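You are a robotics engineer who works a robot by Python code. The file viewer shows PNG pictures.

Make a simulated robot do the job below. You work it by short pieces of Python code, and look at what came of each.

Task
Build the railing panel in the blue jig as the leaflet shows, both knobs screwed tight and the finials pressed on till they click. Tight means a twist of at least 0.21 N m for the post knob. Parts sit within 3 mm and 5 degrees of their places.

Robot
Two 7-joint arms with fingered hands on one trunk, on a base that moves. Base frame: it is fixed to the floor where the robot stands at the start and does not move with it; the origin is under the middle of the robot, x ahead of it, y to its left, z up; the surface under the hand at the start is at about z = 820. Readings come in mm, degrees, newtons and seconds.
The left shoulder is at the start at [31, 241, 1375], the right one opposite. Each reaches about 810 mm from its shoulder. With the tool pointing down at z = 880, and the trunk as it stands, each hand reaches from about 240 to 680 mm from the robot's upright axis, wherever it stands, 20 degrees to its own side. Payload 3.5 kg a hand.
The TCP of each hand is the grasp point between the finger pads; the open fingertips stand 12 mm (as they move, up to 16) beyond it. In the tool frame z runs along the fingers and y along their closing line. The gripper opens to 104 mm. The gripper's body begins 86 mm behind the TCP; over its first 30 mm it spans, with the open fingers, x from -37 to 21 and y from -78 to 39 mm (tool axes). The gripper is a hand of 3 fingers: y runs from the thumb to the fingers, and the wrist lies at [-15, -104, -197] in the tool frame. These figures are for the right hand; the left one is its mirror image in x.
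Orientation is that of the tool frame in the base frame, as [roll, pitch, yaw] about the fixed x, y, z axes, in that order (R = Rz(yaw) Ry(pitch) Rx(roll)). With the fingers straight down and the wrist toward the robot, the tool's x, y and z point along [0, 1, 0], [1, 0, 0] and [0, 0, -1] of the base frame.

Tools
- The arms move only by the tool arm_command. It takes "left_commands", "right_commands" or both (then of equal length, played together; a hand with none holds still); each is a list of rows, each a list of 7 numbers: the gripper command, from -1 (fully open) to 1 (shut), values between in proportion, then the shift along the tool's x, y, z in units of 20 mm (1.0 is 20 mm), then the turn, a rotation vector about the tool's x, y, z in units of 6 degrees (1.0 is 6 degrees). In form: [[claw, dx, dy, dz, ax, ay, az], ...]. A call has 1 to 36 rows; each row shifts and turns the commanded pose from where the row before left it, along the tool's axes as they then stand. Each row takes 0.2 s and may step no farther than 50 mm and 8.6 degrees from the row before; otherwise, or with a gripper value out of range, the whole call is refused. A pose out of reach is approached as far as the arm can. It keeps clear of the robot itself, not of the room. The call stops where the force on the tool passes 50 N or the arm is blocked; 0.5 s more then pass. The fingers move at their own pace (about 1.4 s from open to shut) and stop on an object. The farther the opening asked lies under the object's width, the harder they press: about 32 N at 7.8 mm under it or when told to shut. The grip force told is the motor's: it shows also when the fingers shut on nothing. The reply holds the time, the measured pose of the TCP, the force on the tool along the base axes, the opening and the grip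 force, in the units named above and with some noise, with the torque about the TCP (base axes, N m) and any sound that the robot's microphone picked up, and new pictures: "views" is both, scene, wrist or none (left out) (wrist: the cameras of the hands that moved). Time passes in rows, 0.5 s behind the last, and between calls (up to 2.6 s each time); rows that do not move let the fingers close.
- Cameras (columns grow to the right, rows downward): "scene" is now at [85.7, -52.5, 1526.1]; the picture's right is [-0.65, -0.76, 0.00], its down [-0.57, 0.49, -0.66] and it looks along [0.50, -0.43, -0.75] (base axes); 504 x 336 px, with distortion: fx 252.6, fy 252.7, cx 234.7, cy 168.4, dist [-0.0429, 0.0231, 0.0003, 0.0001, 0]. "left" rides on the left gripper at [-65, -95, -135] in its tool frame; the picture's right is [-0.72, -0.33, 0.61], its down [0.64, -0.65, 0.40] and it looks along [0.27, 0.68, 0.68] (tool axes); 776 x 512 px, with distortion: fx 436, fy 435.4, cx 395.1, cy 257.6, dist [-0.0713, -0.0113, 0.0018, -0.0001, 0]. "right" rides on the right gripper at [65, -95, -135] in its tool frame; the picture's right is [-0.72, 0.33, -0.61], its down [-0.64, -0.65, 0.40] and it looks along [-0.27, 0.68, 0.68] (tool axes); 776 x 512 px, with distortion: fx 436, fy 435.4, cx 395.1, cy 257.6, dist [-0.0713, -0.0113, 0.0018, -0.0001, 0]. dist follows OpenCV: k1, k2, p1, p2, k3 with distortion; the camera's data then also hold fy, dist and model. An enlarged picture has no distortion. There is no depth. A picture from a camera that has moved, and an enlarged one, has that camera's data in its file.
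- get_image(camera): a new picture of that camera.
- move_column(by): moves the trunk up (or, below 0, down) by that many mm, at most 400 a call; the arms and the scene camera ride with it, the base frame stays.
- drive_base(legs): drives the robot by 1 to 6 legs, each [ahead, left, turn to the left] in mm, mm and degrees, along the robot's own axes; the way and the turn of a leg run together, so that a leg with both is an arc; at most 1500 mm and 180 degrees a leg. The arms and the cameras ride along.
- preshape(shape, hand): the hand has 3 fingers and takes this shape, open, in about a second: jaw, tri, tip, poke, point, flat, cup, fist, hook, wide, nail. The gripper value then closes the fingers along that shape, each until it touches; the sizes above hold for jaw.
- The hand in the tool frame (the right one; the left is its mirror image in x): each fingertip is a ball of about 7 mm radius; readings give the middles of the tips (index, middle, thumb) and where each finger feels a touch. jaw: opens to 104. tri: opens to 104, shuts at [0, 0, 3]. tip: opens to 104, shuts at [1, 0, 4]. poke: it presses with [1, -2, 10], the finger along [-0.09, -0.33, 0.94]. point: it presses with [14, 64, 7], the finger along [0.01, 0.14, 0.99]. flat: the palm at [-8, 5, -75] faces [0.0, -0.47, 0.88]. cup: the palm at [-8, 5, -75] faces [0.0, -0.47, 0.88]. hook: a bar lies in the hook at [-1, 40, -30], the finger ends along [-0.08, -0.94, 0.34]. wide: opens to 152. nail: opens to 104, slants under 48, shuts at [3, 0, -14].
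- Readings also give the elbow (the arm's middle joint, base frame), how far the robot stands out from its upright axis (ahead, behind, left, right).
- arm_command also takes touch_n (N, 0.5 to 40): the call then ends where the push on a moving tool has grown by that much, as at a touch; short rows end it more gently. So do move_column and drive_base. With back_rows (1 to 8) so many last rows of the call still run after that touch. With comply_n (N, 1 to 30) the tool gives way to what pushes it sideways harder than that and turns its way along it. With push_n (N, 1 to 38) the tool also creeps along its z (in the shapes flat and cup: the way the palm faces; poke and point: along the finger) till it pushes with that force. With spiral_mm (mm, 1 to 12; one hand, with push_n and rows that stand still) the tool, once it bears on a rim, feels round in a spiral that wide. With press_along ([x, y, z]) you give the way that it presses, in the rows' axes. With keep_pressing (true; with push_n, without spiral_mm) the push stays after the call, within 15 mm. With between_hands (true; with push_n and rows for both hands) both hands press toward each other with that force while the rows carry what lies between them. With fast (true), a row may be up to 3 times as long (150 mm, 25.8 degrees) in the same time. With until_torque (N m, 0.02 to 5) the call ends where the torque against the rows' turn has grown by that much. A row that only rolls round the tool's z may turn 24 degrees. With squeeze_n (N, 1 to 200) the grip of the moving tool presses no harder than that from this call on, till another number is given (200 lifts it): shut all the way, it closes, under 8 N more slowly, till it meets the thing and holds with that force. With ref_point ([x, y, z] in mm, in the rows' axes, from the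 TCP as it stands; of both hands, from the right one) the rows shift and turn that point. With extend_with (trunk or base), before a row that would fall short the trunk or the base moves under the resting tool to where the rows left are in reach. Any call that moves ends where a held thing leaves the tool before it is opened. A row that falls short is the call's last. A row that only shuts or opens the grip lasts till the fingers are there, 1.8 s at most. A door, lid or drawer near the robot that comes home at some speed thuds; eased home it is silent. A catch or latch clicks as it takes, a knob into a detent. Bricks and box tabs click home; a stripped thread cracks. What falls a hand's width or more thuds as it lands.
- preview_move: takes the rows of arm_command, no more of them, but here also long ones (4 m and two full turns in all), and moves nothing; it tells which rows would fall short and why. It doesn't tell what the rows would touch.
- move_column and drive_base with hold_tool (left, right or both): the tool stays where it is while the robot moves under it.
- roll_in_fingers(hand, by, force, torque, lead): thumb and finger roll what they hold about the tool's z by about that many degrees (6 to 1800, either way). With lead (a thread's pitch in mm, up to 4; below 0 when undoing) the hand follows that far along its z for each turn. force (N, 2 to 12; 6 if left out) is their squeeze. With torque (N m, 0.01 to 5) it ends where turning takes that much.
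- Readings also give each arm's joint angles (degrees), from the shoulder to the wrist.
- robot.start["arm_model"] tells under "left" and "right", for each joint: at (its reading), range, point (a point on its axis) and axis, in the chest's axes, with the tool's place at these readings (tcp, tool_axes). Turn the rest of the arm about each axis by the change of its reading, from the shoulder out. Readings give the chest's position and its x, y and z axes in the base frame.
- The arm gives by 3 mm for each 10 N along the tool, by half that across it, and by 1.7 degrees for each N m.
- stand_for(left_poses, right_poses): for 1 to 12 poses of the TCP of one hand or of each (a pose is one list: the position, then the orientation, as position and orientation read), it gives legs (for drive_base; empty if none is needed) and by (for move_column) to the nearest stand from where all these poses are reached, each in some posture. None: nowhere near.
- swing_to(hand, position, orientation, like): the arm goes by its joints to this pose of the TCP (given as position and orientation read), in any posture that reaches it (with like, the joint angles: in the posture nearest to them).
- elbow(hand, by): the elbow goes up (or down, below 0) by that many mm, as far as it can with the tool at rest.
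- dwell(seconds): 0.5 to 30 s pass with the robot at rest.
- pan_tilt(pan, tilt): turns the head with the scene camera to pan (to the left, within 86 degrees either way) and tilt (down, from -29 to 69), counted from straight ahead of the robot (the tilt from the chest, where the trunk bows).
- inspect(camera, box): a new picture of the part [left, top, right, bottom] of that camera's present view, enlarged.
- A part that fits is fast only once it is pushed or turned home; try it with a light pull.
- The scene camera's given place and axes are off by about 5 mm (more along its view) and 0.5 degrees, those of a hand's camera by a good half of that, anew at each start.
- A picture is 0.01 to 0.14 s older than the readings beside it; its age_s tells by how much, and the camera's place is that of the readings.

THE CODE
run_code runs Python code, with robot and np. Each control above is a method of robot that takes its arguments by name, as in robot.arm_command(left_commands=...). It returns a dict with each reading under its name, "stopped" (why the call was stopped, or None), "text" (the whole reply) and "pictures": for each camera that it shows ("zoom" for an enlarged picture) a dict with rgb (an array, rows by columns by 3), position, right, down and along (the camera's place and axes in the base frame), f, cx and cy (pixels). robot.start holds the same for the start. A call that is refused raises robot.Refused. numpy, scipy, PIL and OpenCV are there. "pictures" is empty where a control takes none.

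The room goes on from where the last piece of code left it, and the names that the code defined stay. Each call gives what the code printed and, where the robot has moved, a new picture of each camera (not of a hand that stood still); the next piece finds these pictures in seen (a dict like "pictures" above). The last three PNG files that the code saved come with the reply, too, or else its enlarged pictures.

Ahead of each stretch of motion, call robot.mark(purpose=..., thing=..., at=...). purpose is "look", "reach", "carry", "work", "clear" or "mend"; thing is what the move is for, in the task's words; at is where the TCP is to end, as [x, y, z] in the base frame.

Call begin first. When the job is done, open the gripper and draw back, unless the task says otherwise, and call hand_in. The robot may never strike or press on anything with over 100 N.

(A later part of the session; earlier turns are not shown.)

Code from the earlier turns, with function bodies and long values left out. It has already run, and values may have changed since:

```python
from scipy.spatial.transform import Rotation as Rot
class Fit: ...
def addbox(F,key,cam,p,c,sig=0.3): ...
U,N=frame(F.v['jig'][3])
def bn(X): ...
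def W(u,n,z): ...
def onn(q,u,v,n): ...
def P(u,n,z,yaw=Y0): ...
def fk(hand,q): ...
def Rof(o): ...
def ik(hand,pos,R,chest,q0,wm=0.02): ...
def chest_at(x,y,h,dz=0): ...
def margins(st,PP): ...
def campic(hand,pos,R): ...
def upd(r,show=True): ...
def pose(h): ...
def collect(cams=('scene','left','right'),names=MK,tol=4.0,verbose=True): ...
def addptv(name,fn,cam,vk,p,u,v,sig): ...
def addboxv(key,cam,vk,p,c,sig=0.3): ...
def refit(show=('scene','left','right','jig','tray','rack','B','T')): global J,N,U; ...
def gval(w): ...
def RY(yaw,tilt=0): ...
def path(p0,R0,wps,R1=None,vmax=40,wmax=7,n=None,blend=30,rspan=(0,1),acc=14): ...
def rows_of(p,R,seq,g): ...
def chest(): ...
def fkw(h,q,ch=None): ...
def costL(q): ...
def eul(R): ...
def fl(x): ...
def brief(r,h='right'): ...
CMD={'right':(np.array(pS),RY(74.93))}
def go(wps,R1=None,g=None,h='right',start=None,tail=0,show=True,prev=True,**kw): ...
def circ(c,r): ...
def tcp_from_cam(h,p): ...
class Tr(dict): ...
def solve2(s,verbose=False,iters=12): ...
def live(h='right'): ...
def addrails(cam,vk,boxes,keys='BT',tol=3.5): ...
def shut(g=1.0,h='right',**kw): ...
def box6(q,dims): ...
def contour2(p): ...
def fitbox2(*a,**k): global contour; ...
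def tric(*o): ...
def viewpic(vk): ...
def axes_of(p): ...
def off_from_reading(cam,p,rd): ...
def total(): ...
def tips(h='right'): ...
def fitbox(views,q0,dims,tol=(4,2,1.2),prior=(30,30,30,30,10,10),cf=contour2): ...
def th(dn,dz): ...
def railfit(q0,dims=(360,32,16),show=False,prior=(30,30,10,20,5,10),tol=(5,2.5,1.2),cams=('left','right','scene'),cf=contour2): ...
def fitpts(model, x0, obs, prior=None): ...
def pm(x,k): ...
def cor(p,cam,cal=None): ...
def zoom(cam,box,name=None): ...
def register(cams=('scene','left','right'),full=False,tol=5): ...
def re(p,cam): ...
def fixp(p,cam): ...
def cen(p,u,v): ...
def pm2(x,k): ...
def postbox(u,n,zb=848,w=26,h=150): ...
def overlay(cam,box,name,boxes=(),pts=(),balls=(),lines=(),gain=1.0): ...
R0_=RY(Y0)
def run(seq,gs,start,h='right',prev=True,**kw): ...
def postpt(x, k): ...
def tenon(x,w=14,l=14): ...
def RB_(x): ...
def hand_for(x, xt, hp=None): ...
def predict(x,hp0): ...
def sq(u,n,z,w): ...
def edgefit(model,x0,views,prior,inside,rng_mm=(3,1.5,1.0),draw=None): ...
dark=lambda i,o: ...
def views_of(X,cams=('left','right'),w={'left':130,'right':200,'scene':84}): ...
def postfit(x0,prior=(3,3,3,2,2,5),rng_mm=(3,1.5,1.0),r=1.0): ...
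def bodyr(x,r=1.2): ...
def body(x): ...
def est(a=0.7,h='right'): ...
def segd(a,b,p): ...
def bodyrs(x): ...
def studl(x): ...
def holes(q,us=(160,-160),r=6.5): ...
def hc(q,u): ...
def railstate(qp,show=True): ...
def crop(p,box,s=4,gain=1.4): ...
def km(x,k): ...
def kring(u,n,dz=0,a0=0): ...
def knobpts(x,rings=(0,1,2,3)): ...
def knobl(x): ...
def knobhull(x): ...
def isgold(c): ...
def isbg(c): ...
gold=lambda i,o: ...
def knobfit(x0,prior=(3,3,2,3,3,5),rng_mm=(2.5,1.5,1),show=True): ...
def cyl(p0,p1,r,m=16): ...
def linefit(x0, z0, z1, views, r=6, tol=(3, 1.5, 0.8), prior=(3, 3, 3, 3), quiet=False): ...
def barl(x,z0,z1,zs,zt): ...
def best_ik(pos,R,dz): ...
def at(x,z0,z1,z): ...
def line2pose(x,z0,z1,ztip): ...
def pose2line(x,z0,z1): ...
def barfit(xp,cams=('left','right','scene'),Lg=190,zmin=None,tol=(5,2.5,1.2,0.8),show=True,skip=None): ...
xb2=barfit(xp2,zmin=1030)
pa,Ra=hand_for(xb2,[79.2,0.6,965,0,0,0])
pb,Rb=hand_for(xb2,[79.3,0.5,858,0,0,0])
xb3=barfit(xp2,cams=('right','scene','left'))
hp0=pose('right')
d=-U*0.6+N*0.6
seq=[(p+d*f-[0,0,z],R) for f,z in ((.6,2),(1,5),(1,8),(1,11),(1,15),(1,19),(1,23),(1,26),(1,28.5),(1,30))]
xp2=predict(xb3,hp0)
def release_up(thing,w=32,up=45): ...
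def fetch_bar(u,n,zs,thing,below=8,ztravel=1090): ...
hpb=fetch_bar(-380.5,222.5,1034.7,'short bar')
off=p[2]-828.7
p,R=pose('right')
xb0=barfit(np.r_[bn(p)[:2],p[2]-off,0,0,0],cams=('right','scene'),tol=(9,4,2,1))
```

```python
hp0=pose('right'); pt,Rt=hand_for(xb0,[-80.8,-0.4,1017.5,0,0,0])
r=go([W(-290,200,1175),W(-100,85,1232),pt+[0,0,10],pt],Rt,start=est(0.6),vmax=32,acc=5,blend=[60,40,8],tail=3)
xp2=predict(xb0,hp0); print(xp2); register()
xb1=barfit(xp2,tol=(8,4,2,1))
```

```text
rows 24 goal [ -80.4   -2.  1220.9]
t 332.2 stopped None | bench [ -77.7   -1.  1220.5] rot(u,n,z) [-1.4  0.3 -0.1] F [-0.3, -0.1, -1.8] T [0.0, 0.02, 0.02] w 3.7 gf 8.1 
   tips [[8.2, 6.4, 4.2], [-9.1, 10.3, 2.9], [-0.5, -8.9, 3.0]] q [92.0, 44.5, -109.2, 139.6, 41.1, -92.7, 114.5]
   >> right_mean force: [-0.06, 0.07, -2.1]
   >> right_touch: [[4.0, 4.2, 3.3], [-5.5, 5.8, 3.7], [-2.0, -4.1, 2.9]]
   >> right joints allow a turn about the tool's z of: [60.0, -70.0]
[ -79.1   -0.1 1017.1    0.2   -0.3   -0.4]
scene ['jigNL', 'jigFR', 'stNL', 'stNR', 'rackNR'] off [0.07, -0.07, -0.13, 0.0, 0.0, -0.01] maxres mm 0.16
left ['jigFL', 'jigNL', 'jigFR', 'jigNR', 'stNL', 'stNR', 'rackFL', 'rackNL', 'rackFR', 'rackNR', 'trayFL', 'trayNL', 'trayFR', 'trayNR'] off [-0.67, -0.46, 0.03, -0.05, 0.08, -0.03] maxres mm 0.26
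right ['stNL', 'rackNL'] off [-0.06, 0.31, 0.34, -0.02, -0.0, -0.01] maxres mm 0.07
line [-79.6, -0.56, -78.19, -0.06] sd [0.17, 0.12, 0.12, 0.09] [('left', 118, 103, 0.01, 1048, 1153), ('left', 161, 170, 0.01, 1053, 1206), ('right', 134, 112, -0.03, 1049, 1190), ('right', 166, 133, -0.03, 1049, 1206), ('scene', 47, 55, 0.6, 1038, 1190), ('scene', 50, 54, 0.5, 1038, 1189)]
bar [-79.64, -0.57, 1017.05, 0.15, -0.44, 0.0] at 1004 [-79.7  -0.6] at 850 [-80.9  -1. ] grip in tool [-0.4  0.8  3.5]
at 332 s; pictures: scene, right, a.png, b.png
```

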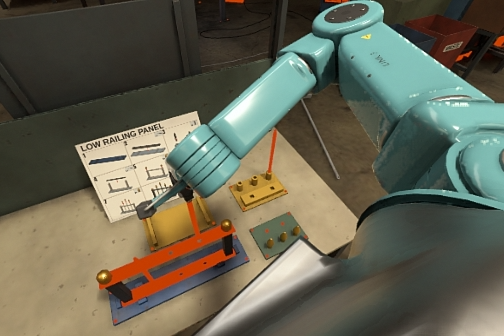

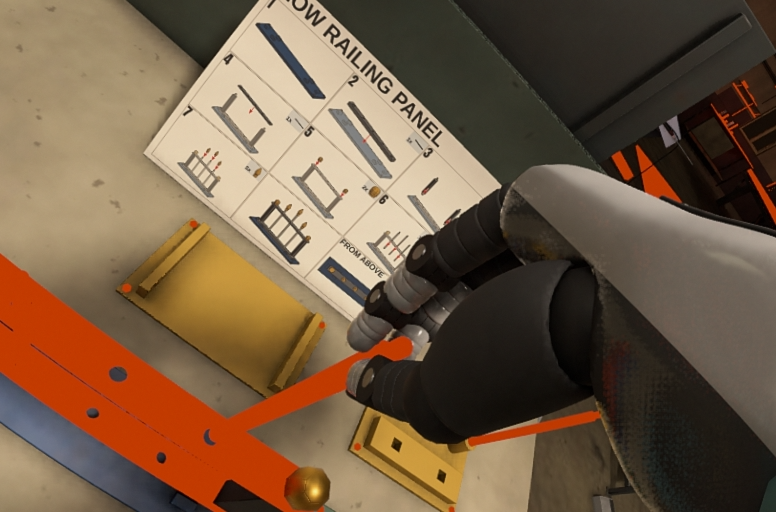

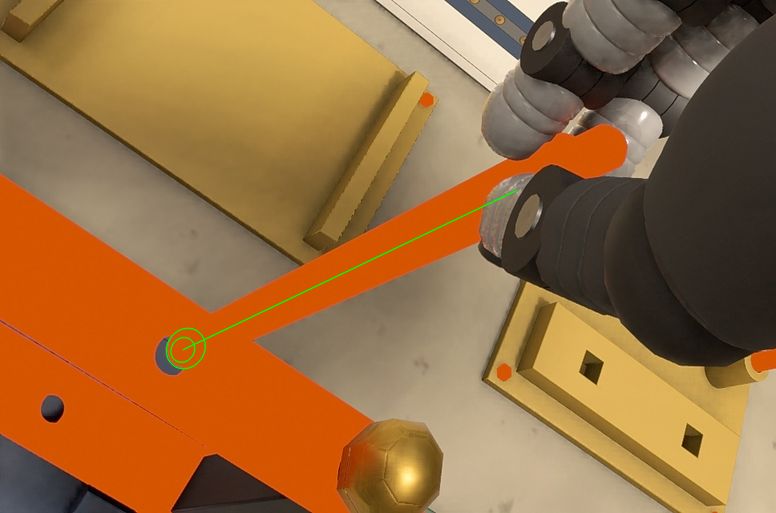

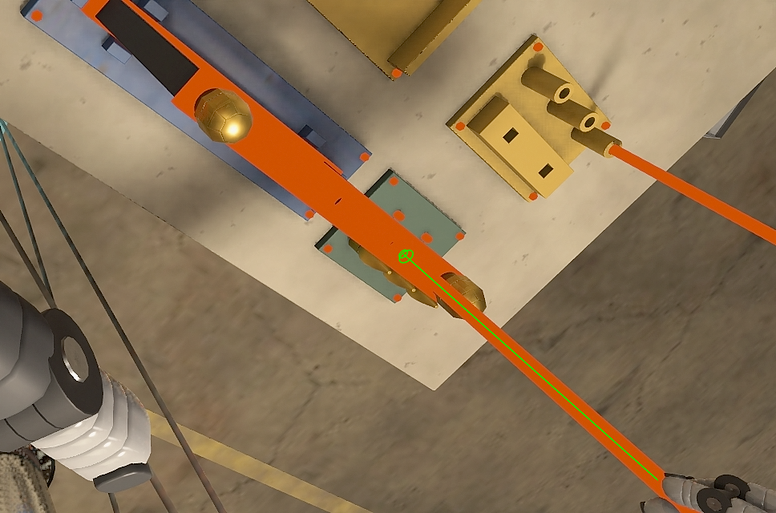

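```python
def feed(xb1,top,bot,thing,Lg=190):
    hp0=pose('right'); p,R=hp0; e=np.array(top)-xb1[:2]; e=e-np.clip(e*0.35,-0.6,0.6); d=U*e[0]+N*e[1]; h=xb1[2]-1008
    robot.mark(purpose='work',thing=thing,at=fl(p+d-[0,0,xb1[2]-833.8]))
    seq=[(p+d*f-[0,0,z],R) for f,z in ((.5,h*.15),(1,h*.4),(1,h*.7),(1,h),(1,h+3),(1,h+7),(1,h+12))]
    r=run(seq,1.0,hp0,prev=False,touch_n=2.5)
    if r['stopped']: return None
    xp=predict(xb1,hp0); xp[:2]=top; hp1=pose('right')
    pa,Ra=hand_for(xp,[*top,965,0,0,0]); pb,Rb=hand_for(xp,[*bot,858,0,0,0])
    # the grip goes onto the holes' axis
    g=R.T@(W(*xb1[:3])+RB_(xb1)[:,2]*(p[2]-3.5-xb1[2])-p)
    pa[:2]=(W(*top,0)-Rb@g)[:2]; pb[:2]=pa[:2]
    seq=path(*est(0.7),[pa,pb],Rb,vmax=18,acc=6,blend=10,rspan=(0,0.2)); seq+=[seq[-1]]*2
    r=run(seq,1.0,est(0.7))
    xp2=predict(xp,hp1); xp2[:2]=bot; xp2[3:]=0; register()
    xb3=barfit(xp2,Lg=Lg)
    return xb3
xb3=feed(xb1,(-80.8,-0.4),(-80.7,0.2),'short bar')
```

```text
rows 7 goal [ -78.5   -0.8 1199.4]
t 334.0 stopped None | bench [ -80.2   -1.1 1199. ] rot(u,n,z) [-1.4  0.3 -0.1] F [0.1, -0.5, -1.1] T [0.02, -0.02, 0.03] w 4.1 gf 8.4 
   tips [[8.2, 6.4, 4.2], [-9.1, 10.3, 2.9], [-0.7, -10.2, 3.2]] q [90.0, 44.0, -112.4, 138.3, 37.0, -91.1, 115.9]
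   >> right_touch: [[3.8, 4.8, 4.3], [-6.0, 6.1, 3.8], [-1.7, -3.2, 2.9]]
   >> right joints allow a turn about the tool's z of: [60.0, -70.0]
rows 13 goal [ -80.4   -1.3 1061.4]
t 336.9 stopped None | bench [ -81.3    0.3 1059.9] rot(u,n,z) [-1.8  0.7 -0. ] F [-0.5, 0.4, -2.6] T [0.0, -0.01, -0.01] w 5.4 gf 8.0 
   tips [[9.2, 5.8, 3.3], [-8.5, 9.2, 2.2], [0.1, -10.2, 1.6]] q [72.6, 37.9, -121.8, 121.2, 16.0, -81.5, 122.9]
   >> right_mean force: [-0.4, -0.01, -1.69]
   >> right_touch: [[3.6, 4.8, 2.8], [-6.4, 6.7, 2.5], [-1.4, -4.0, 3.0]]
   >> right joints allow a turn about the tool's z of: [80.0, -360.0]
scene ['jigNL', 'stNL'] off [0.05, -0.05, -0.15, 0.01, -0.01, -0.01] maxres mm 0.08
left ['jigFL', 'jigNL', 'jigFR', 'jigNR', 'stNL', 'stNR', 'rackFL', 'rackNL', 'rackFR', 'rackNR', 'trayFL', 'trayNL', 'trayFR', 'trayNR'] off [-0.63, -0.38, 0.03, -0.05, 0.08, -0.03] maxres mm 0.27
right ['stNL', 'rackNR'] off [-0.83, -0.34, -0.96, 0.03, -0.09, -0.01] maxres mm 0.09
line [-81.27, -1.77, -80.13, 0.55] sd [0.38, 0.67, 0.5, 0.8] [('left', 0, 3, 0.69, 943, 944), ('left', 2, 3, 0.46, 943, 1043), ('right', 48, 55, -0.04, 895, 1029), ('right', 76, 63, -0.03, 895, 1045), ('scene', 17, 20, -0.06, 892, 994), ('scene', 19, 20, -0.02, 893, 1009)]
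bar [-81.3, -1.84, 856.46, 0.72, -0.35, 0.0] at 1004 [-80.4   0. ] at 850 [-81.3  -1.9] grip in tool [1.2 0.3 3.5]
at 337 s; pictures: scene, right, a.png, b.png
```

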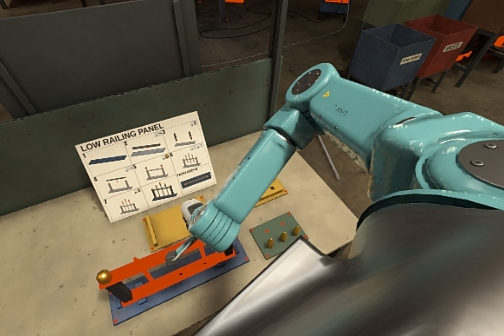

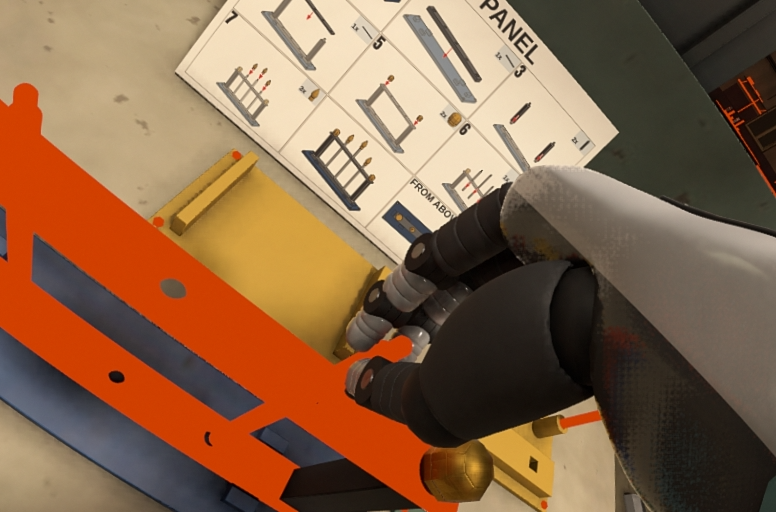

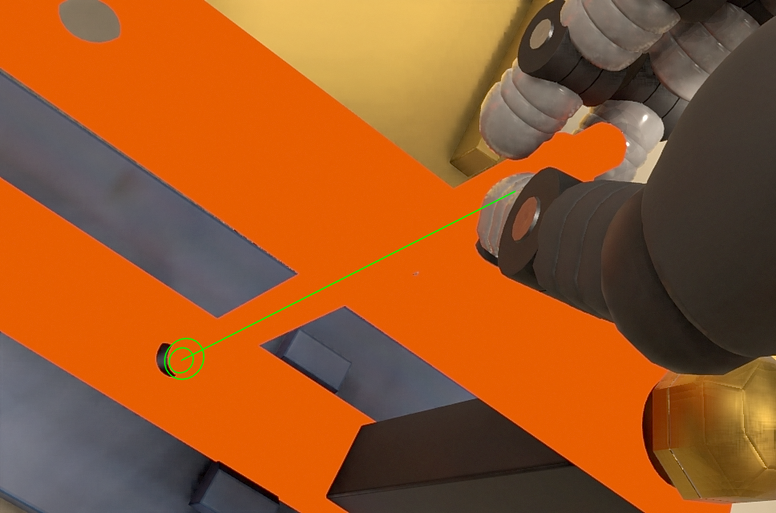

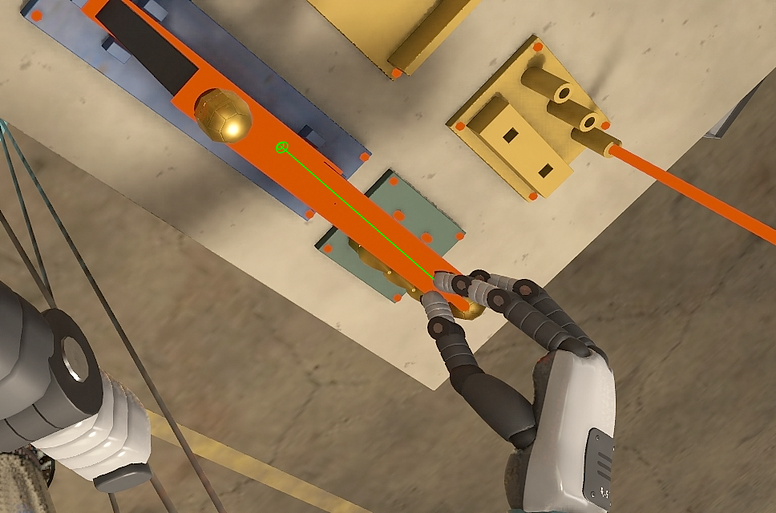

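```python
def seat(xb3,d,rot=(0,0)):
    hp0=pose('right'); p,R=hp0; d=U*d[0]+N*d[1]; h=xb3[2]-849.8
    R1=Rot.from_rotvec(np.radians(U*rot[0]+N*rot[1])).as_matrix()@R
    seq=[(p+d*f-[0,0,z],R1) for f,z in ((.7,h*.1),(1,h*.35),(1,h*.7),(1,h),(1,h+3),(1,h+6.5),(1,h+10.5),(1,h+14),(1,h+17),(1,h+19),(1,h+21))]
    r=run(seq,1.0,hp0,prev=False,touch_n=4.5)
    xp2=predict(xb3,hp0); print('tip z',xp2[2]); return xp2
xs_=seat(xb3,(-0.1,-0.6),(-0.5,0.2))
register(cams=('right',)); overlay('right',[150,280,470,500],'a.png',lines=[circ(W(-80.7,.2,849.8),6.5)],gain=1.3);
```

```text
rows 11 goal [ -81.4   -0.3 1032.2]
t 339.4 stopped None | bench [ -80.5   -0.6 1036. ] rot(u,n,z) [-2.5  1.  -0.1] F [-0.6, -0.7, 1.9] T [0.02, 0.0, 0.02] w 4.2 gf 8.3 
   tips [[9.2, 5.8, 3.3], [-8.3, 10.0, 2.8], [-0.6, -9.6, 2.5]] q [68.9, 36.6, -122.2, 117.1, 12.2, -80.0, 124.2]
   >> right_touch: [[3.6, 3.9, 3.4], [-5.9, 5.8, 4.0], [-0.8, -3.6, 3.1]]
   >> right joints allow a turn about the tool's z of: [80.0, -360.0]
tip z 832.5533412276743
right no markers
at 339 s; pictures: scene, right, a.png
```

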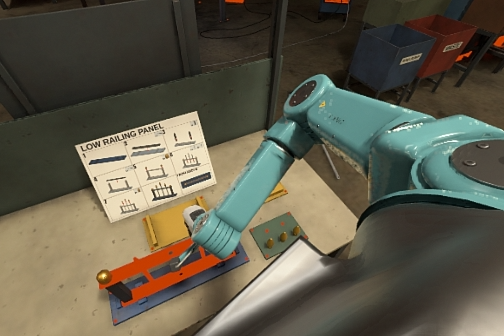

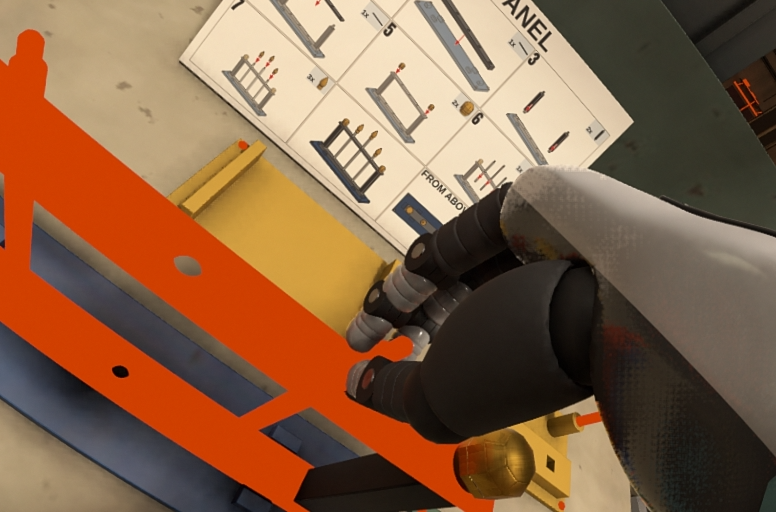

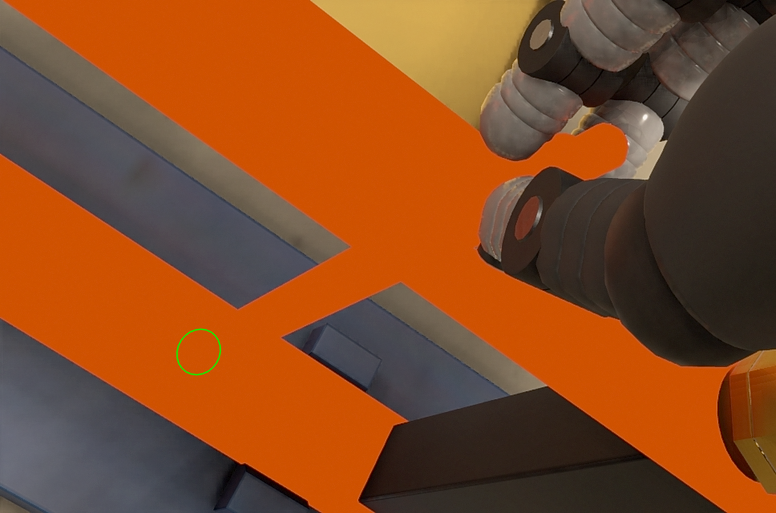

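```python
release_up('short bar')
hpb=fetch_bar(-446.4,222.4,1074.7,'long bar',below=16,ztravel=1095)
p,R=hpb; off=p[2]-828.7
robot.mark(purpose='carry',thing='long bar',at=fl(W(-0.8,0,1067)))
r=go([p+[0,0,62]],start=est(0.5),vmax=18,acc=5,tail=1)
register(cams=('right','scene','left')); p,R=pose('right')
xb0=barfit(np.r_[bn(p)[:2],p[2]-off,0,0,0],cams=('right','scene','left'),tol=(9,4,2,1),Lg=220)
```

```text
rows 3 goal [ -80.5   -0.6 1041. ]
t 342.2 stopped None | bench [ -80.5   -1.8 1038.1] rot(u,n,z) [-2.3  0.9 -0. ] F [0.3, -1.1, -0.5] T [0.0, 0.0, 0.0] w 32.1 gf 0.1 
   tips [[9.0, 21.9, 3.2], [-9.4, 23.2, 3.5], [0.3, -23.9, 2.8]] q [69.0, 36.9, -121.9, 117.6, 12.4, -80.2, 123.9]
   >> right joints allow a turn about the tool's z of: [80.0, -360.0]
rows 19 goal [-446.1  221.8 1062.2]
t 346.2 stopped None | bench [-445.9  222.6 1059.1] rot(u,n,z) [0.  0.2 0.2] F [-0.3, 0.1, -0.2] T [0.02, -0.02, 0.01] w 32.1 gf 0.0 
   tips [[9.0, 21.9, 3.2], [-9.4, 23.2, 3.5], [0.3, -23.9, 2.8]] q [72.8, 63.3, -116.0, 55.7, 104.8, -14.5, 6.2]
   >> right joints allow a turn about the tool's z of: [0.0, 0.0]
t 347.8 stopped None | bench [-446.1  222.5 1059. ] rot(u,n,z) [0.  0.1 0.2] F [0.1, 0.2, -0.1] T [-0.01, 0.03, 0.0] w 4.8 gf 5.7 
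   tips [[7.7, 6.4, 2.8], [-9.1, 8.2, 4.1], [-0.3, -11.1, 3.7]] q [72.9, 63.4, -116.1, 55.8, 104.7, -14.5, 6.4]
   >> right_mean force: [0.09, 0.09, 0.19]
   >> right_touch: [[3.0, 2.5, 2.3], [-5.5, 4.7, 4.6], [-1.1, -5.3, 3.1]]
   >> right joints allow a turn about the tool's z of: [0.0, 0.0]
bar in tool [-0.3 -0.1  3.5]
rows 7 goal [-446.1  222.5 1121. ]
t 349.4 stopped None | bench [-444.7  223.4 1119.6] rot(u,n,z) [0.5 0.2 0.1] F [0.5, 0.1, -1.7] T [0.0, 0.0, 0.01] w 4.7 gf 7.8 
   tips [[8.5, 5.0, 3.1], [-9.1, 8.2, 4.1], [-0.3, -11.1, 3.7]] q [84.2, 69.3, -118.7, 65.0, 93.3, -22.0, 15.6]
   >> right_touch: [[2.9, 2.7, 3.5], [-5.9, 4.7, 4.7], [-2.5, -4.6, 3.1]]
   >> right joints allow a turn about the tool's z of: [0.0, 0.0]
right ['rackFL'] off [-0.12, -0.4, -0.06, 0.03, -0.01, 0.03] maxres mm 0.04
scene ['jigNL', 'jigFR', 'stNL', 'stNR'] off [0.06, -0.06, -0.09, 0.01, 0.0, 0.0] maxres mm 0.1
left ['jigFL', 'jigNL', 'jigFR', 'jigNR', 'stNL', 'stNR', 'rackFL', 'rackNL', 'rackFR', 'rackNR', 'trayFL', 'trayNL', 'trayFR', 'trayNR'] off [0.29, 0.37, 0.36, -0.07, 0.09, -0.02] maxres mm 0.25
line [-441.05, 213.6, -445.88, 223.71] sd [0.19, 0.2, 0.56, 0.77] [('right', 164, 157, -0.03, 894, 1082), ('right', 205, 181, -0.03, 904, 1109), ('scene', 71, 71, -0.22, 894, 1099), ('scene', 74, 68, -0.19, 900, 1109), ('left', 50, 55, 0.02, 894, 957)]
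bar [-440.93, 213.37, 889.3, 2.69, 1.29, 0.0] at 1004 [-443.5  218.8] at 850 [-440.   211.5] grip in tool [-1.3  0.7  3.5]
at 349 s; pictures: scene, right, a.png, b.png
```

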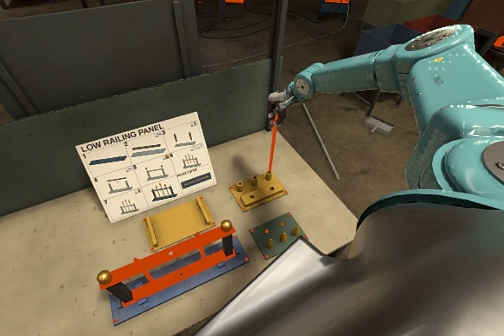

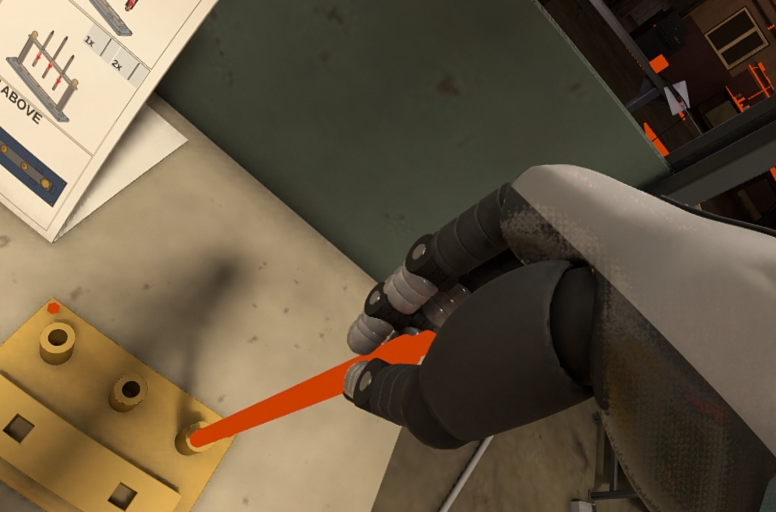

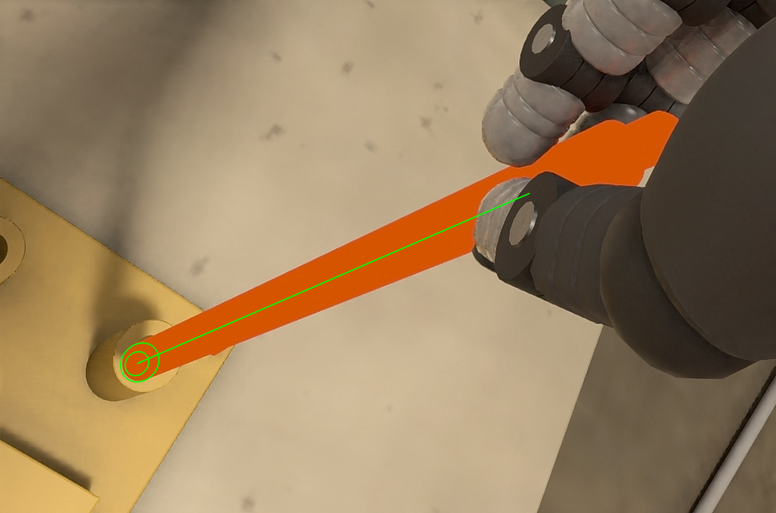

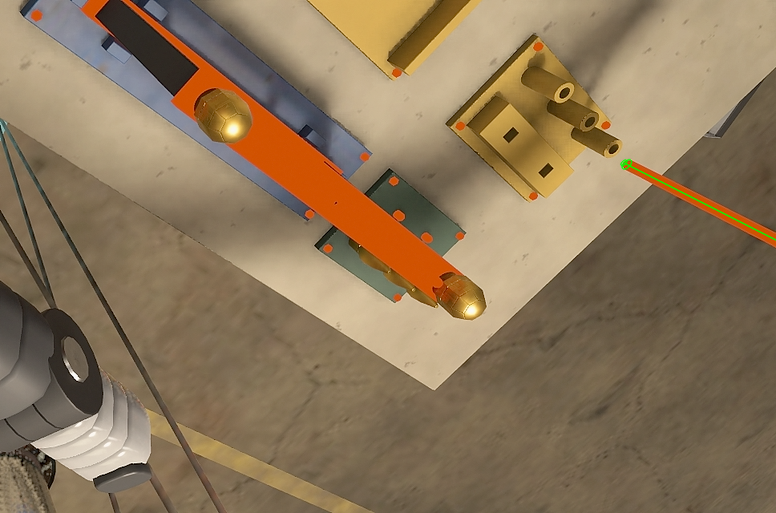

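```python
hp0=pose('right'); xa=xb0.copy(); g_=W(*xb0[:3])+RB_(xb0)[:,2]*227; xa[3:5]*=0.8; xa[:3]=bn(g_-RB_(xa)[:,2]*227)
pt,Rt=hand_for(xa,[-0.8,0.2,1018,0,0,0])
r=go([W(-300,200,1210),W(-25,85,1259),pt+[0,0,10],pt],Rt,start=est(0.6),vmax=32,acc=5,blend=[60,40,8],tail=3)
xp2=predict(xa,hp0); print(xp2); register()
xb1=barfit(xp2,tol=(8,4,2,1),Lg=220)
```

```text
rows 27 goal [   0.6   -0.6 1248.6]
t 354.9 stopped None | bench [   2.4    0.7 1248. ] rot(u,n,z) [-1.5 -1.2  0. ] F [0.2, 0.0, -1.7] T [-0.03, 0.01, 0.0] w 5.1 gf 7.6 
   tips [[8.7, 6.2, 3.3], [-9.1, 8.2, 4.1], [-0.3, -11.1, 3.7]] q [99.3, 25.5, -107.9, 128.4, 54.2, -93.9, 120.0]
   >> right_mean force: [-0.33, 0.08, -2.14]
   >> right_touch: [[3.4, 2.2, 3.1], [-5.8, 4.7, 4.5], [-0.2, -5.7, 3.3]]
   >> right joints allow a turn about the tool's z of: [60.0, -80.0]
[  -0.5    0.9 1017.5    0.2   -0.4   -0.1]
scene ['jigNL', 'jigFR', 'stNL', 'stNR'] off [0.05, -0.08, -0.16, 0.0, -0.0, 0.0] maxres mm 0.09
left ['jigFL', 'jigNL', 'jigFR', 'jigNR', 'stNL', 'stNR', 'rackFL', 'rackNL', 'rackFR', 'rackNR', 'trayFL', 'trayNL', 'trayFR', 'trayNR'] off [0.29, 0.36, 0.3, -0.07, 0.09, -0.03] maxres mm 0.27
right ['stNL', 'stNR', 'rackNL'] off [-0.15, 0.68, 0.03, -0.05, -0.03, -0.04] maxres mm 0.07
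line [-3.01, -2.19, 1.48, -1.12] sd [0.19, 0.15, 0.13, 0.09] [('left', 67, 82, -0.01, 1072, 1153), ('left', 179, 181, -0.01, 1091, 1237), ('right', 130, 109, -0.02, 1059, 1206), ('right', 186, 146, -0.04, 1059, 1236), ('scene', 59, 61, 0.36, 1042, 1213), ('scene', 56, 76, 0.44, 1042, 1237)]
bar [-3.11, -2.21, 1017.46, 0.29, -1.19, 0.0] at 1004 [-3.4 -2.3] at 850 [-6.6 -3. ] grip in tool [-0.7 -1.9  3.5]
at 355 s; pictures: scene, right, a.png, b.png
```

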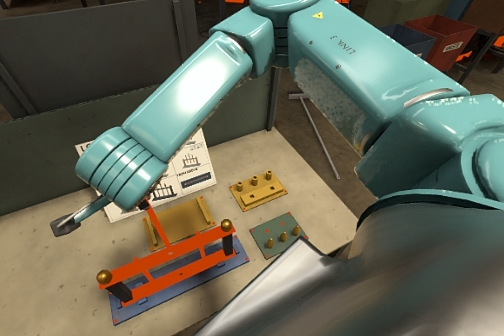

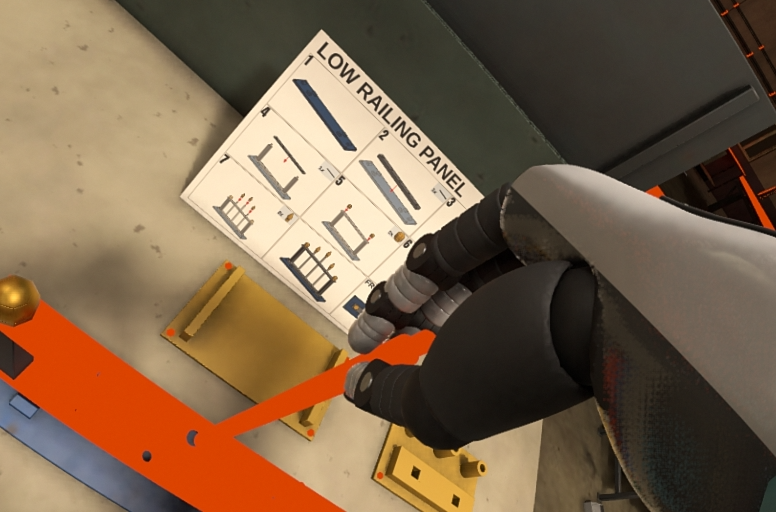

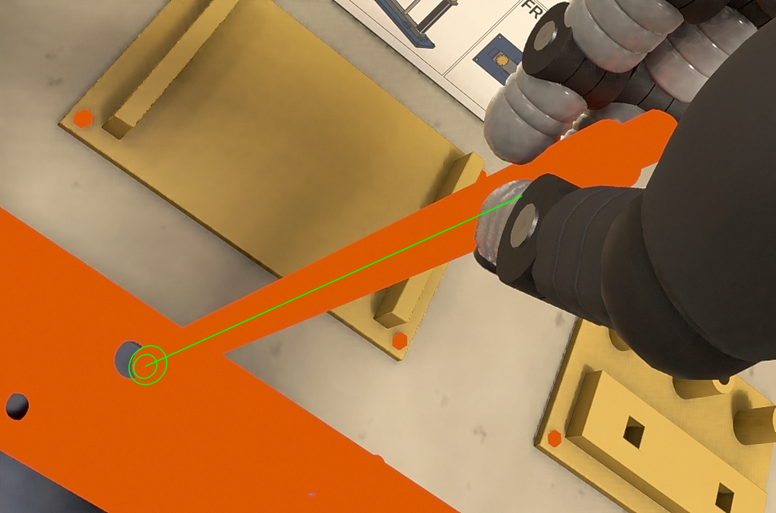

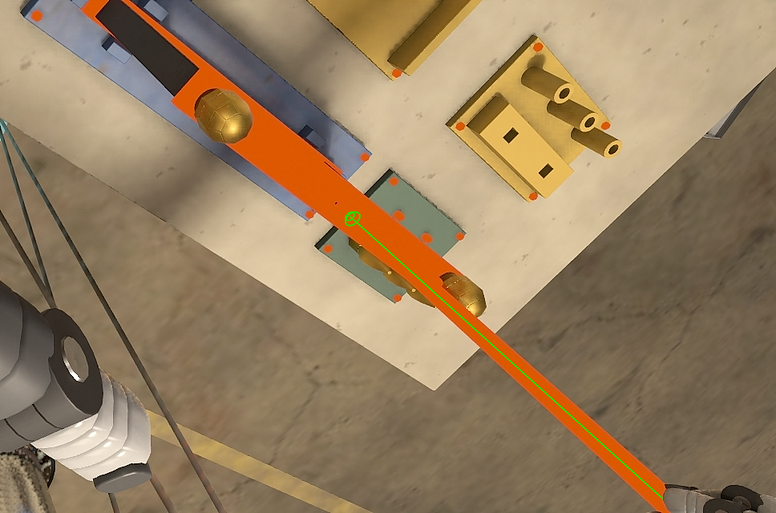

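```python
def feed2(xb1,dd,top,bot,thing,Lg):
    hp0=pose('right'); p,R=hp0; d=U*dd[0]+N*dd[1]; h=xb1[2]-1008
    robot.mark(purpose='work',thing=thing,at=fl(p+d-[0,0,xb1[2]-833.8]))
    seq=[(p+d*f-[0,0,z],R) for f,z in ((.35,h*.05),(.75,h*.2),(1,h*.45),(1,h*.75),(1,h),(1,h+3),(1,h+7),(1,h+12))]
    r=run(seq,1.0,hp0,prev=False,touch_n=2.5)
    if r['stopped']: return None
    xp=predict(xb1,hp0); print(xp); xp[:2]=top; hp1=pose('right')
    pa,Ra=hand_for(xp,[*top,965,0,0,0]); pb,Rb=hand_for(xp,[*bot,858,0,0,0])
    g=R.T@(W(*xb1[:3])+RB_(xb1)[:,2]*(p[2]-3.5-xb1[2])-p)
    pa[:2]=(W(*top,0)-Rb@g)[:2]; pb[:2]=pa[:2]
    seq=path(*est(0.7),[pa,pb],Rb,vmax=18,acc=6,blend=10,rspan=(0,0.2)); seq+=[seq[-1]]*2
    r=run(seq,1.0,est(0.7))
    xp2=predict(xp,hp1); xp2[:2]=bot; xp2[3:]=0; register()
    return barfit(xp2,Lg=Lg)
xb3=feed2(xb1,(3.7,2.2),(-0.8,0.2),(-0.7,0.3),'long bar',220)
```

```text
rows 8 goal [   6.1    2.9 1226.5]
t 356.9 stopped stopped in row 7 (right hand): the force on the tool changed by as much as was asked; the commanded pose now lies on the row's line, as far along as the tool got | bench [   5.2    1.4 1236.7] rot(u,n,z) [-1.4 -1.1  0.1] F [-1.1, -0.5, -1.6] T [0.01, 0.0, -0.03] w 5.7 gf 8.0 
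   tips [[8.3, 4.9, 3.2], [-9.1, 8.2, 4.1], [-0.3, -11.1, 3.7]] q [97.8, 24.8, -108.8, 127.1, 52.5, -93.4, 120.2]
   >> right_touch: [[2.1, 3.1, 2.6], [-5.9, 5.5, 4.2], [-1.6, -5.1, 3.0]]
   >> right joints allow a turn about the tool's z of: [60.0, -80.0]
   >> stopped in row 7 (right hand): the force on the tool changed by as much as was asked; the commanded pose now lies on the row's line, as far along as the tool got
at 357 s; pictures: scene, right
```

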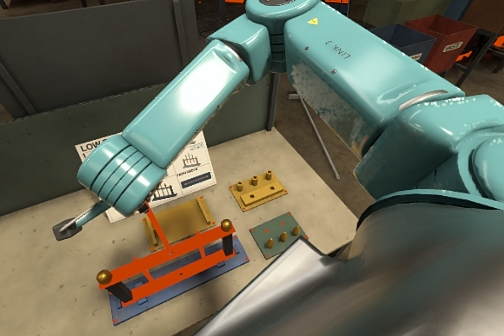

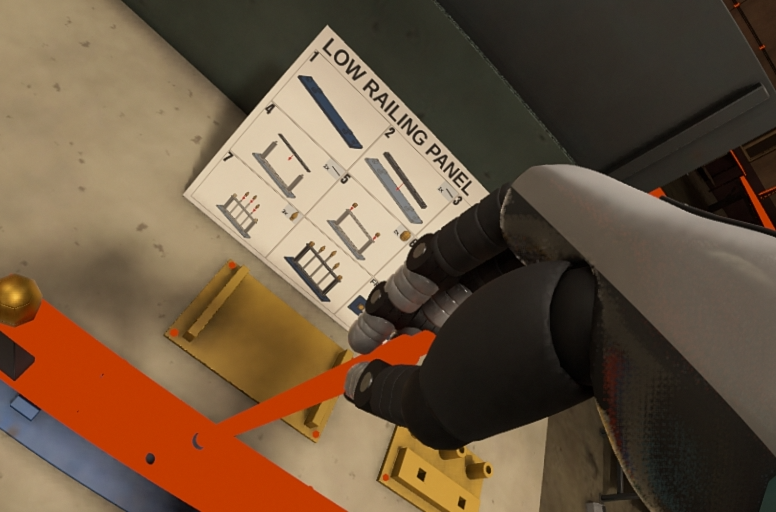

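```python
register(); xb2=barfit(np.array([-1,-1,1007.5,0.3,-1.2,0]),tol=(6,3,1.5,1),Lg=220)
overlay('right',[160,410,240,470],'a.png',lines=[circ(W(-0.8,.2,1008.2),6.5),circ(W(*xb2[:3])+[0,0,3],6),circ(W(*xb2[:3]),3.7)],gain=1.3);
```

```text
scene ['jigNL', 'jigFR', 'stNL', 'stNR'] off [0.05, -0.09, -0.14, 0.0, 0.0, 0.0] maxres mm 0.1
left ['jigFL', 'jigNL', 'jigFR', 'jigNR', 'stNL', 'stNR', 'rackFL', 'rackNL', 'rackFR', 'rackNR', 'trayFL', 'trayNL', 'trayFR', 'trayNR'] off [0.37, 0.31, 0.3, -0.07, 0.09, -0.03] maxres mm 0.23
right ['stNL', 'stNR', 'rackNL'] off [0.18, 0.27, 0.29, -0.01, 0.03, -0.02] maxres mm 0.09
line [-1.23, 1.71, 3.39, 1.15] sd [0.13, 0.16, 0.1, 0.09] [('left', 70, 46, -0.0, 1094, 1150), ('left', 154, 156, 0.02, 1102, 1227), ('right', 132, 110, -0.0, 1044, 1195), ('right', 189, 145, -0.01, 1044, 1227), ('scene', 60, 59, -0.01, 1034, 1207), ('scene', 59, 70, -0.02, 1033, 1226)]
bar [-1.34, 1.72, 1007.5, -0.15, -1.23, 0.0] at 1004 [-1.4  1.7] at 850 [-4.7  2.1] grip in tool [-1.6 -0.4  3.5]
at 357 s; pictures: b.png, a.png
```

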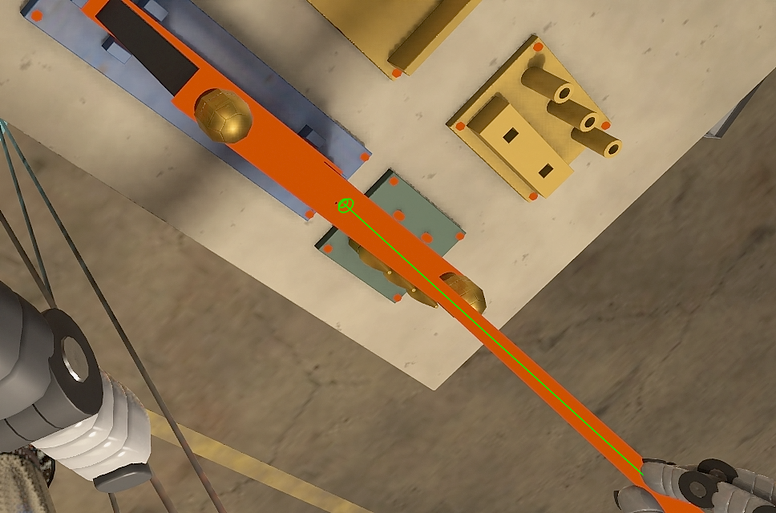

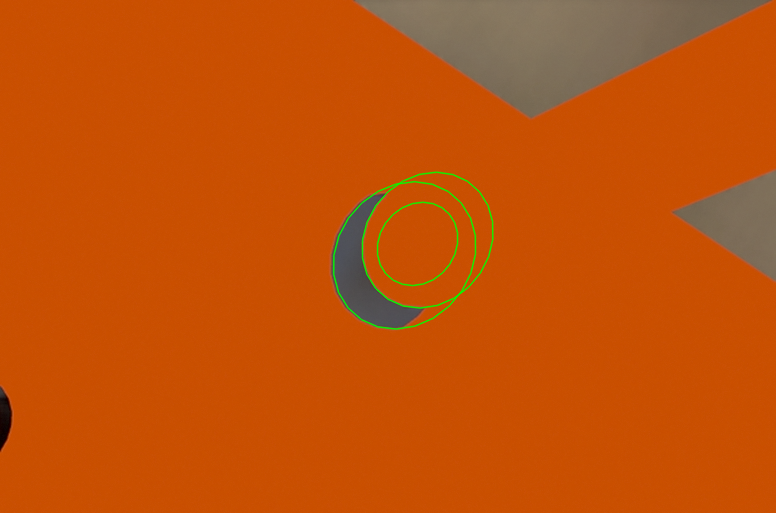

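```python
hp0=pose('right'); p,R=hp0; d=U*0.4-N*1.4
seq=[(p+d*f-[0,0,z],R) for f,z in ((.5,-1.2),(1,-1.2),(1,0),(1,2),(1,4.5),(1,8),(1,12))]
r=run(seq,1.0,hp0,prev=False,touch_n=4)
if not r['stopped']:
    top,bot=(-0.8,0.2),(-0.7,0.3)
    xp=predict(xb2,hp0); print(xp); xp[:2]=top; hp1=pose('right')
    pa,Ra=hand_for(xp,[*top,965,0,0,0]); pb,Rb=hand_for(xp,[*bot,858,0,0,0])
    g=np.array([-1.2,-0.8,3.5]); pa[:2]=(W(*top,0)-Rb@g)[:2]; pb[:2]=pa[:2]
    seq=path(*est(0.7),[pa,pb],Rb,vmax=18,acc=6,blend=10,rspan=(0,0.2)); seq+=[seq[-1]]*2
    r=run(seq,1.0,est(0.7))
    xp2=predict(xp,hp1); xp2[:2]=bot; xp2[3:]=0; register()
    xb3=barfit(xp2,Lg=220)
```

```text
rows 7 goal [   5.6    0.  1224.7]
t 358.7 stopped None | bench [   5.2   -0.2 1223.5] rot(u,n,z) [-1.5 -1.2  0. ] F [0.3, 1.0, -1.4] T [0.03, -0.03, -0.02] w 5.7 gf 8.4 
   tips [[8.3, 4.9, 3.2], [-9.1, 8.2, 4.1], [-0.3, -11.1, 3.7]] q [96.1, 24.2, -109.8, 126.7, 50.5, -93.3, 121.2]
   >> right_touch: [[2.8, 2.9, 2.8], [-5.5, 5.5, 4.0], [-2.1, -4.4, 2.6]]
   >> right joints allow a turn about the tool's z of: [60.0, -80.0]
[ -1.8   0.5 994.3  -0.2  -1.3  -0.1]
rows 13 goal [   0.4    0.9 1087.3]
t 361.5 stopped None | bench [   0.5    1.  1088.3] rot(u,n,z) [-1.6  0.4 -0. ] F [0.3, 1.0, -1.0] T [0.0, -0.01, 0.0] w 4.9 gf 8.0 
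   tips [[8.3, 4.9, 3.2], [-9.1, 8.2, 4.1], [-1.0, -11.1, 2.4]] q [79.5, 21.5, -121.4, 114.8, 29.5, -84.6, 127.1]
   >> right_mean force: [-0.06, -0.53, -2.2]
   >> right_touch: [[3.1, 2.3, 3.4], [-5.8, 5.0, 4.3], [-1.3, -4.8, 2.5]]
   >> right joints allow a turn about the tool's z of: [80.0, -360.0]
scene ['jigNL', 'jigFR', 'stNR'] off [0.01, -0.05, -0.01, 0.0, 0.0, -0.0] maxres mm 0.08
left ['jigFL', 'jigNL', 'jigFR', 'jigNR', 'stNL', 'stNR', 'rackFL', 'rackNL', 'rackFR', 'rackNR', 'trayFL', 'trayNL', 'trayFR'] off [0.3, 0.37, 0.21, -0.07, 0.09, -0.02] maxres mm 0.25
right ['stNL', 'rackNL'] off [-0.06, 0.25, 0.29, -0.02, -0.01, 0.02] maxres mm 0.06
line [-2.23, -0.04, -0.43, -0.03] sd [0.32, 0.51, 0.82, 1.26] [('left', 4, 2, 0.19, 877, 892), ('left', 2, 10, 2.37, 891, 1078), ('right', 64, 37, -0.02, 894, 1049), ('right', 108, 56, -0.02, 894, 1075), ('scene', 8, 11, -0.13, 888, 936), ('scene', 8, 12, -0.14, 887, 937)]
bar [-2.27, -0.04, 859.04, 0.0, -0.48, 0.0] at 1004 [-1.1 -0. ] at 850 [-2.3 -0. ] grip in tool [-0.9 -1.2  3.5]
at 362 s; pictures: scene, right, a.png, b.png
```

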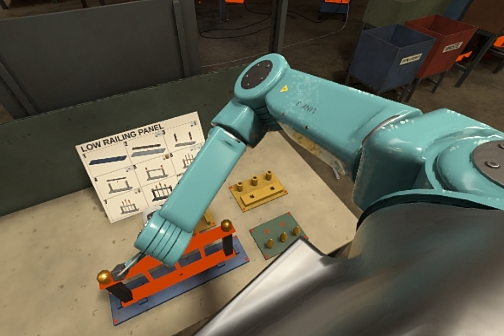

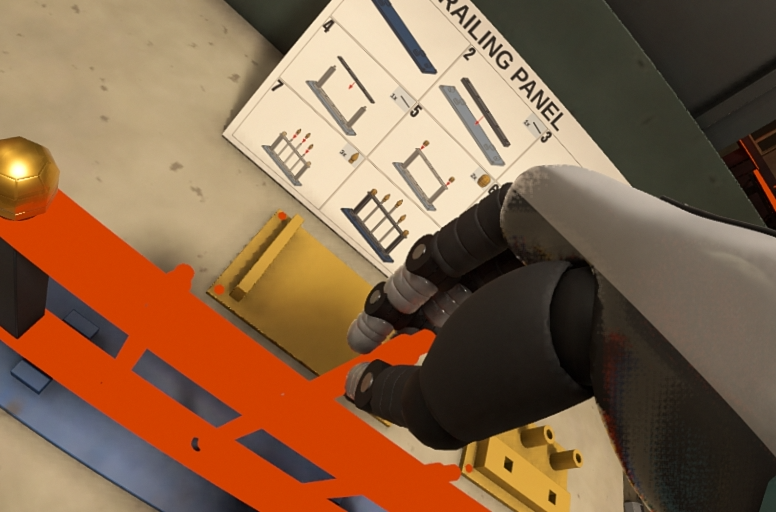

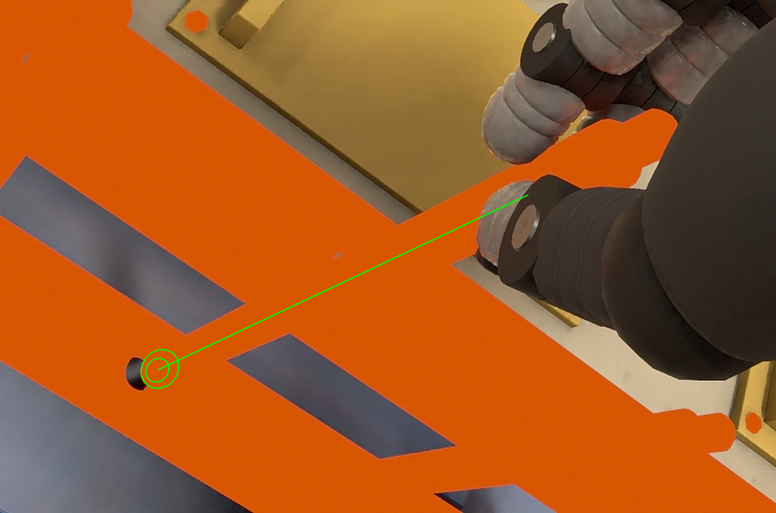

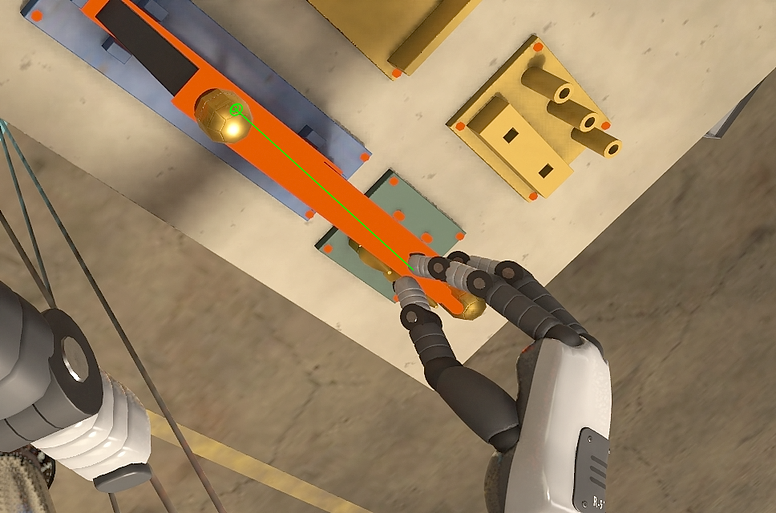

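```python
xs_=seat(xb3,(-0.1,0.1),(0,0.45))
register(cams=('right',)); overlay('right',[150,280,470,500],'a.png',lines=[circ(W(-0.7,.3,849.8),6.5)],gain=1.3);
```

```text
rows 11 goal [   0.4    1.1 1058.1]
t 364.3 stopped stopped in row 11 (right hand): the force on the tool changed by as much as was asked; the commanded pose now lies on the row's line, as far along as the tool got | bench [  -0.2    1.1 1062.7] rot(u,n,z) [-1.5  0.7  0.2] F [-0.3, 0.0, -1.2] T [0.02, -0.01, 0.01] w 5.0 gf 7.8 
   tips [[8.3, 4.9, 3.2], [-9.1, 8.2, 4.1], [-1.0, -11.1, 2.4]] q [77.1, 20.6, -123.1, 111.2, 27.0, -82.0, 128.3]
   >> right_touch: [[3.2, 2.8, 2.5], [-6.9, 4.7, 3.4], [-1.6, -4.8, 2.8]]
   >> right joints allow a turn about the tool's z of: [80.0, -360.0]
   >> stopped in row 11 (right hand): the force on the tool changed by as much as was asked; the commanded pose now lies on the row's line, as far along as the tool got
tip z 833.4264981047974
right ['stNL'] off [-0.39, -0.54, -0.11, 0.04, -0.04, 0.02] maxres mm 0.05
at 364 s; pictures: scene, right, a.png
```

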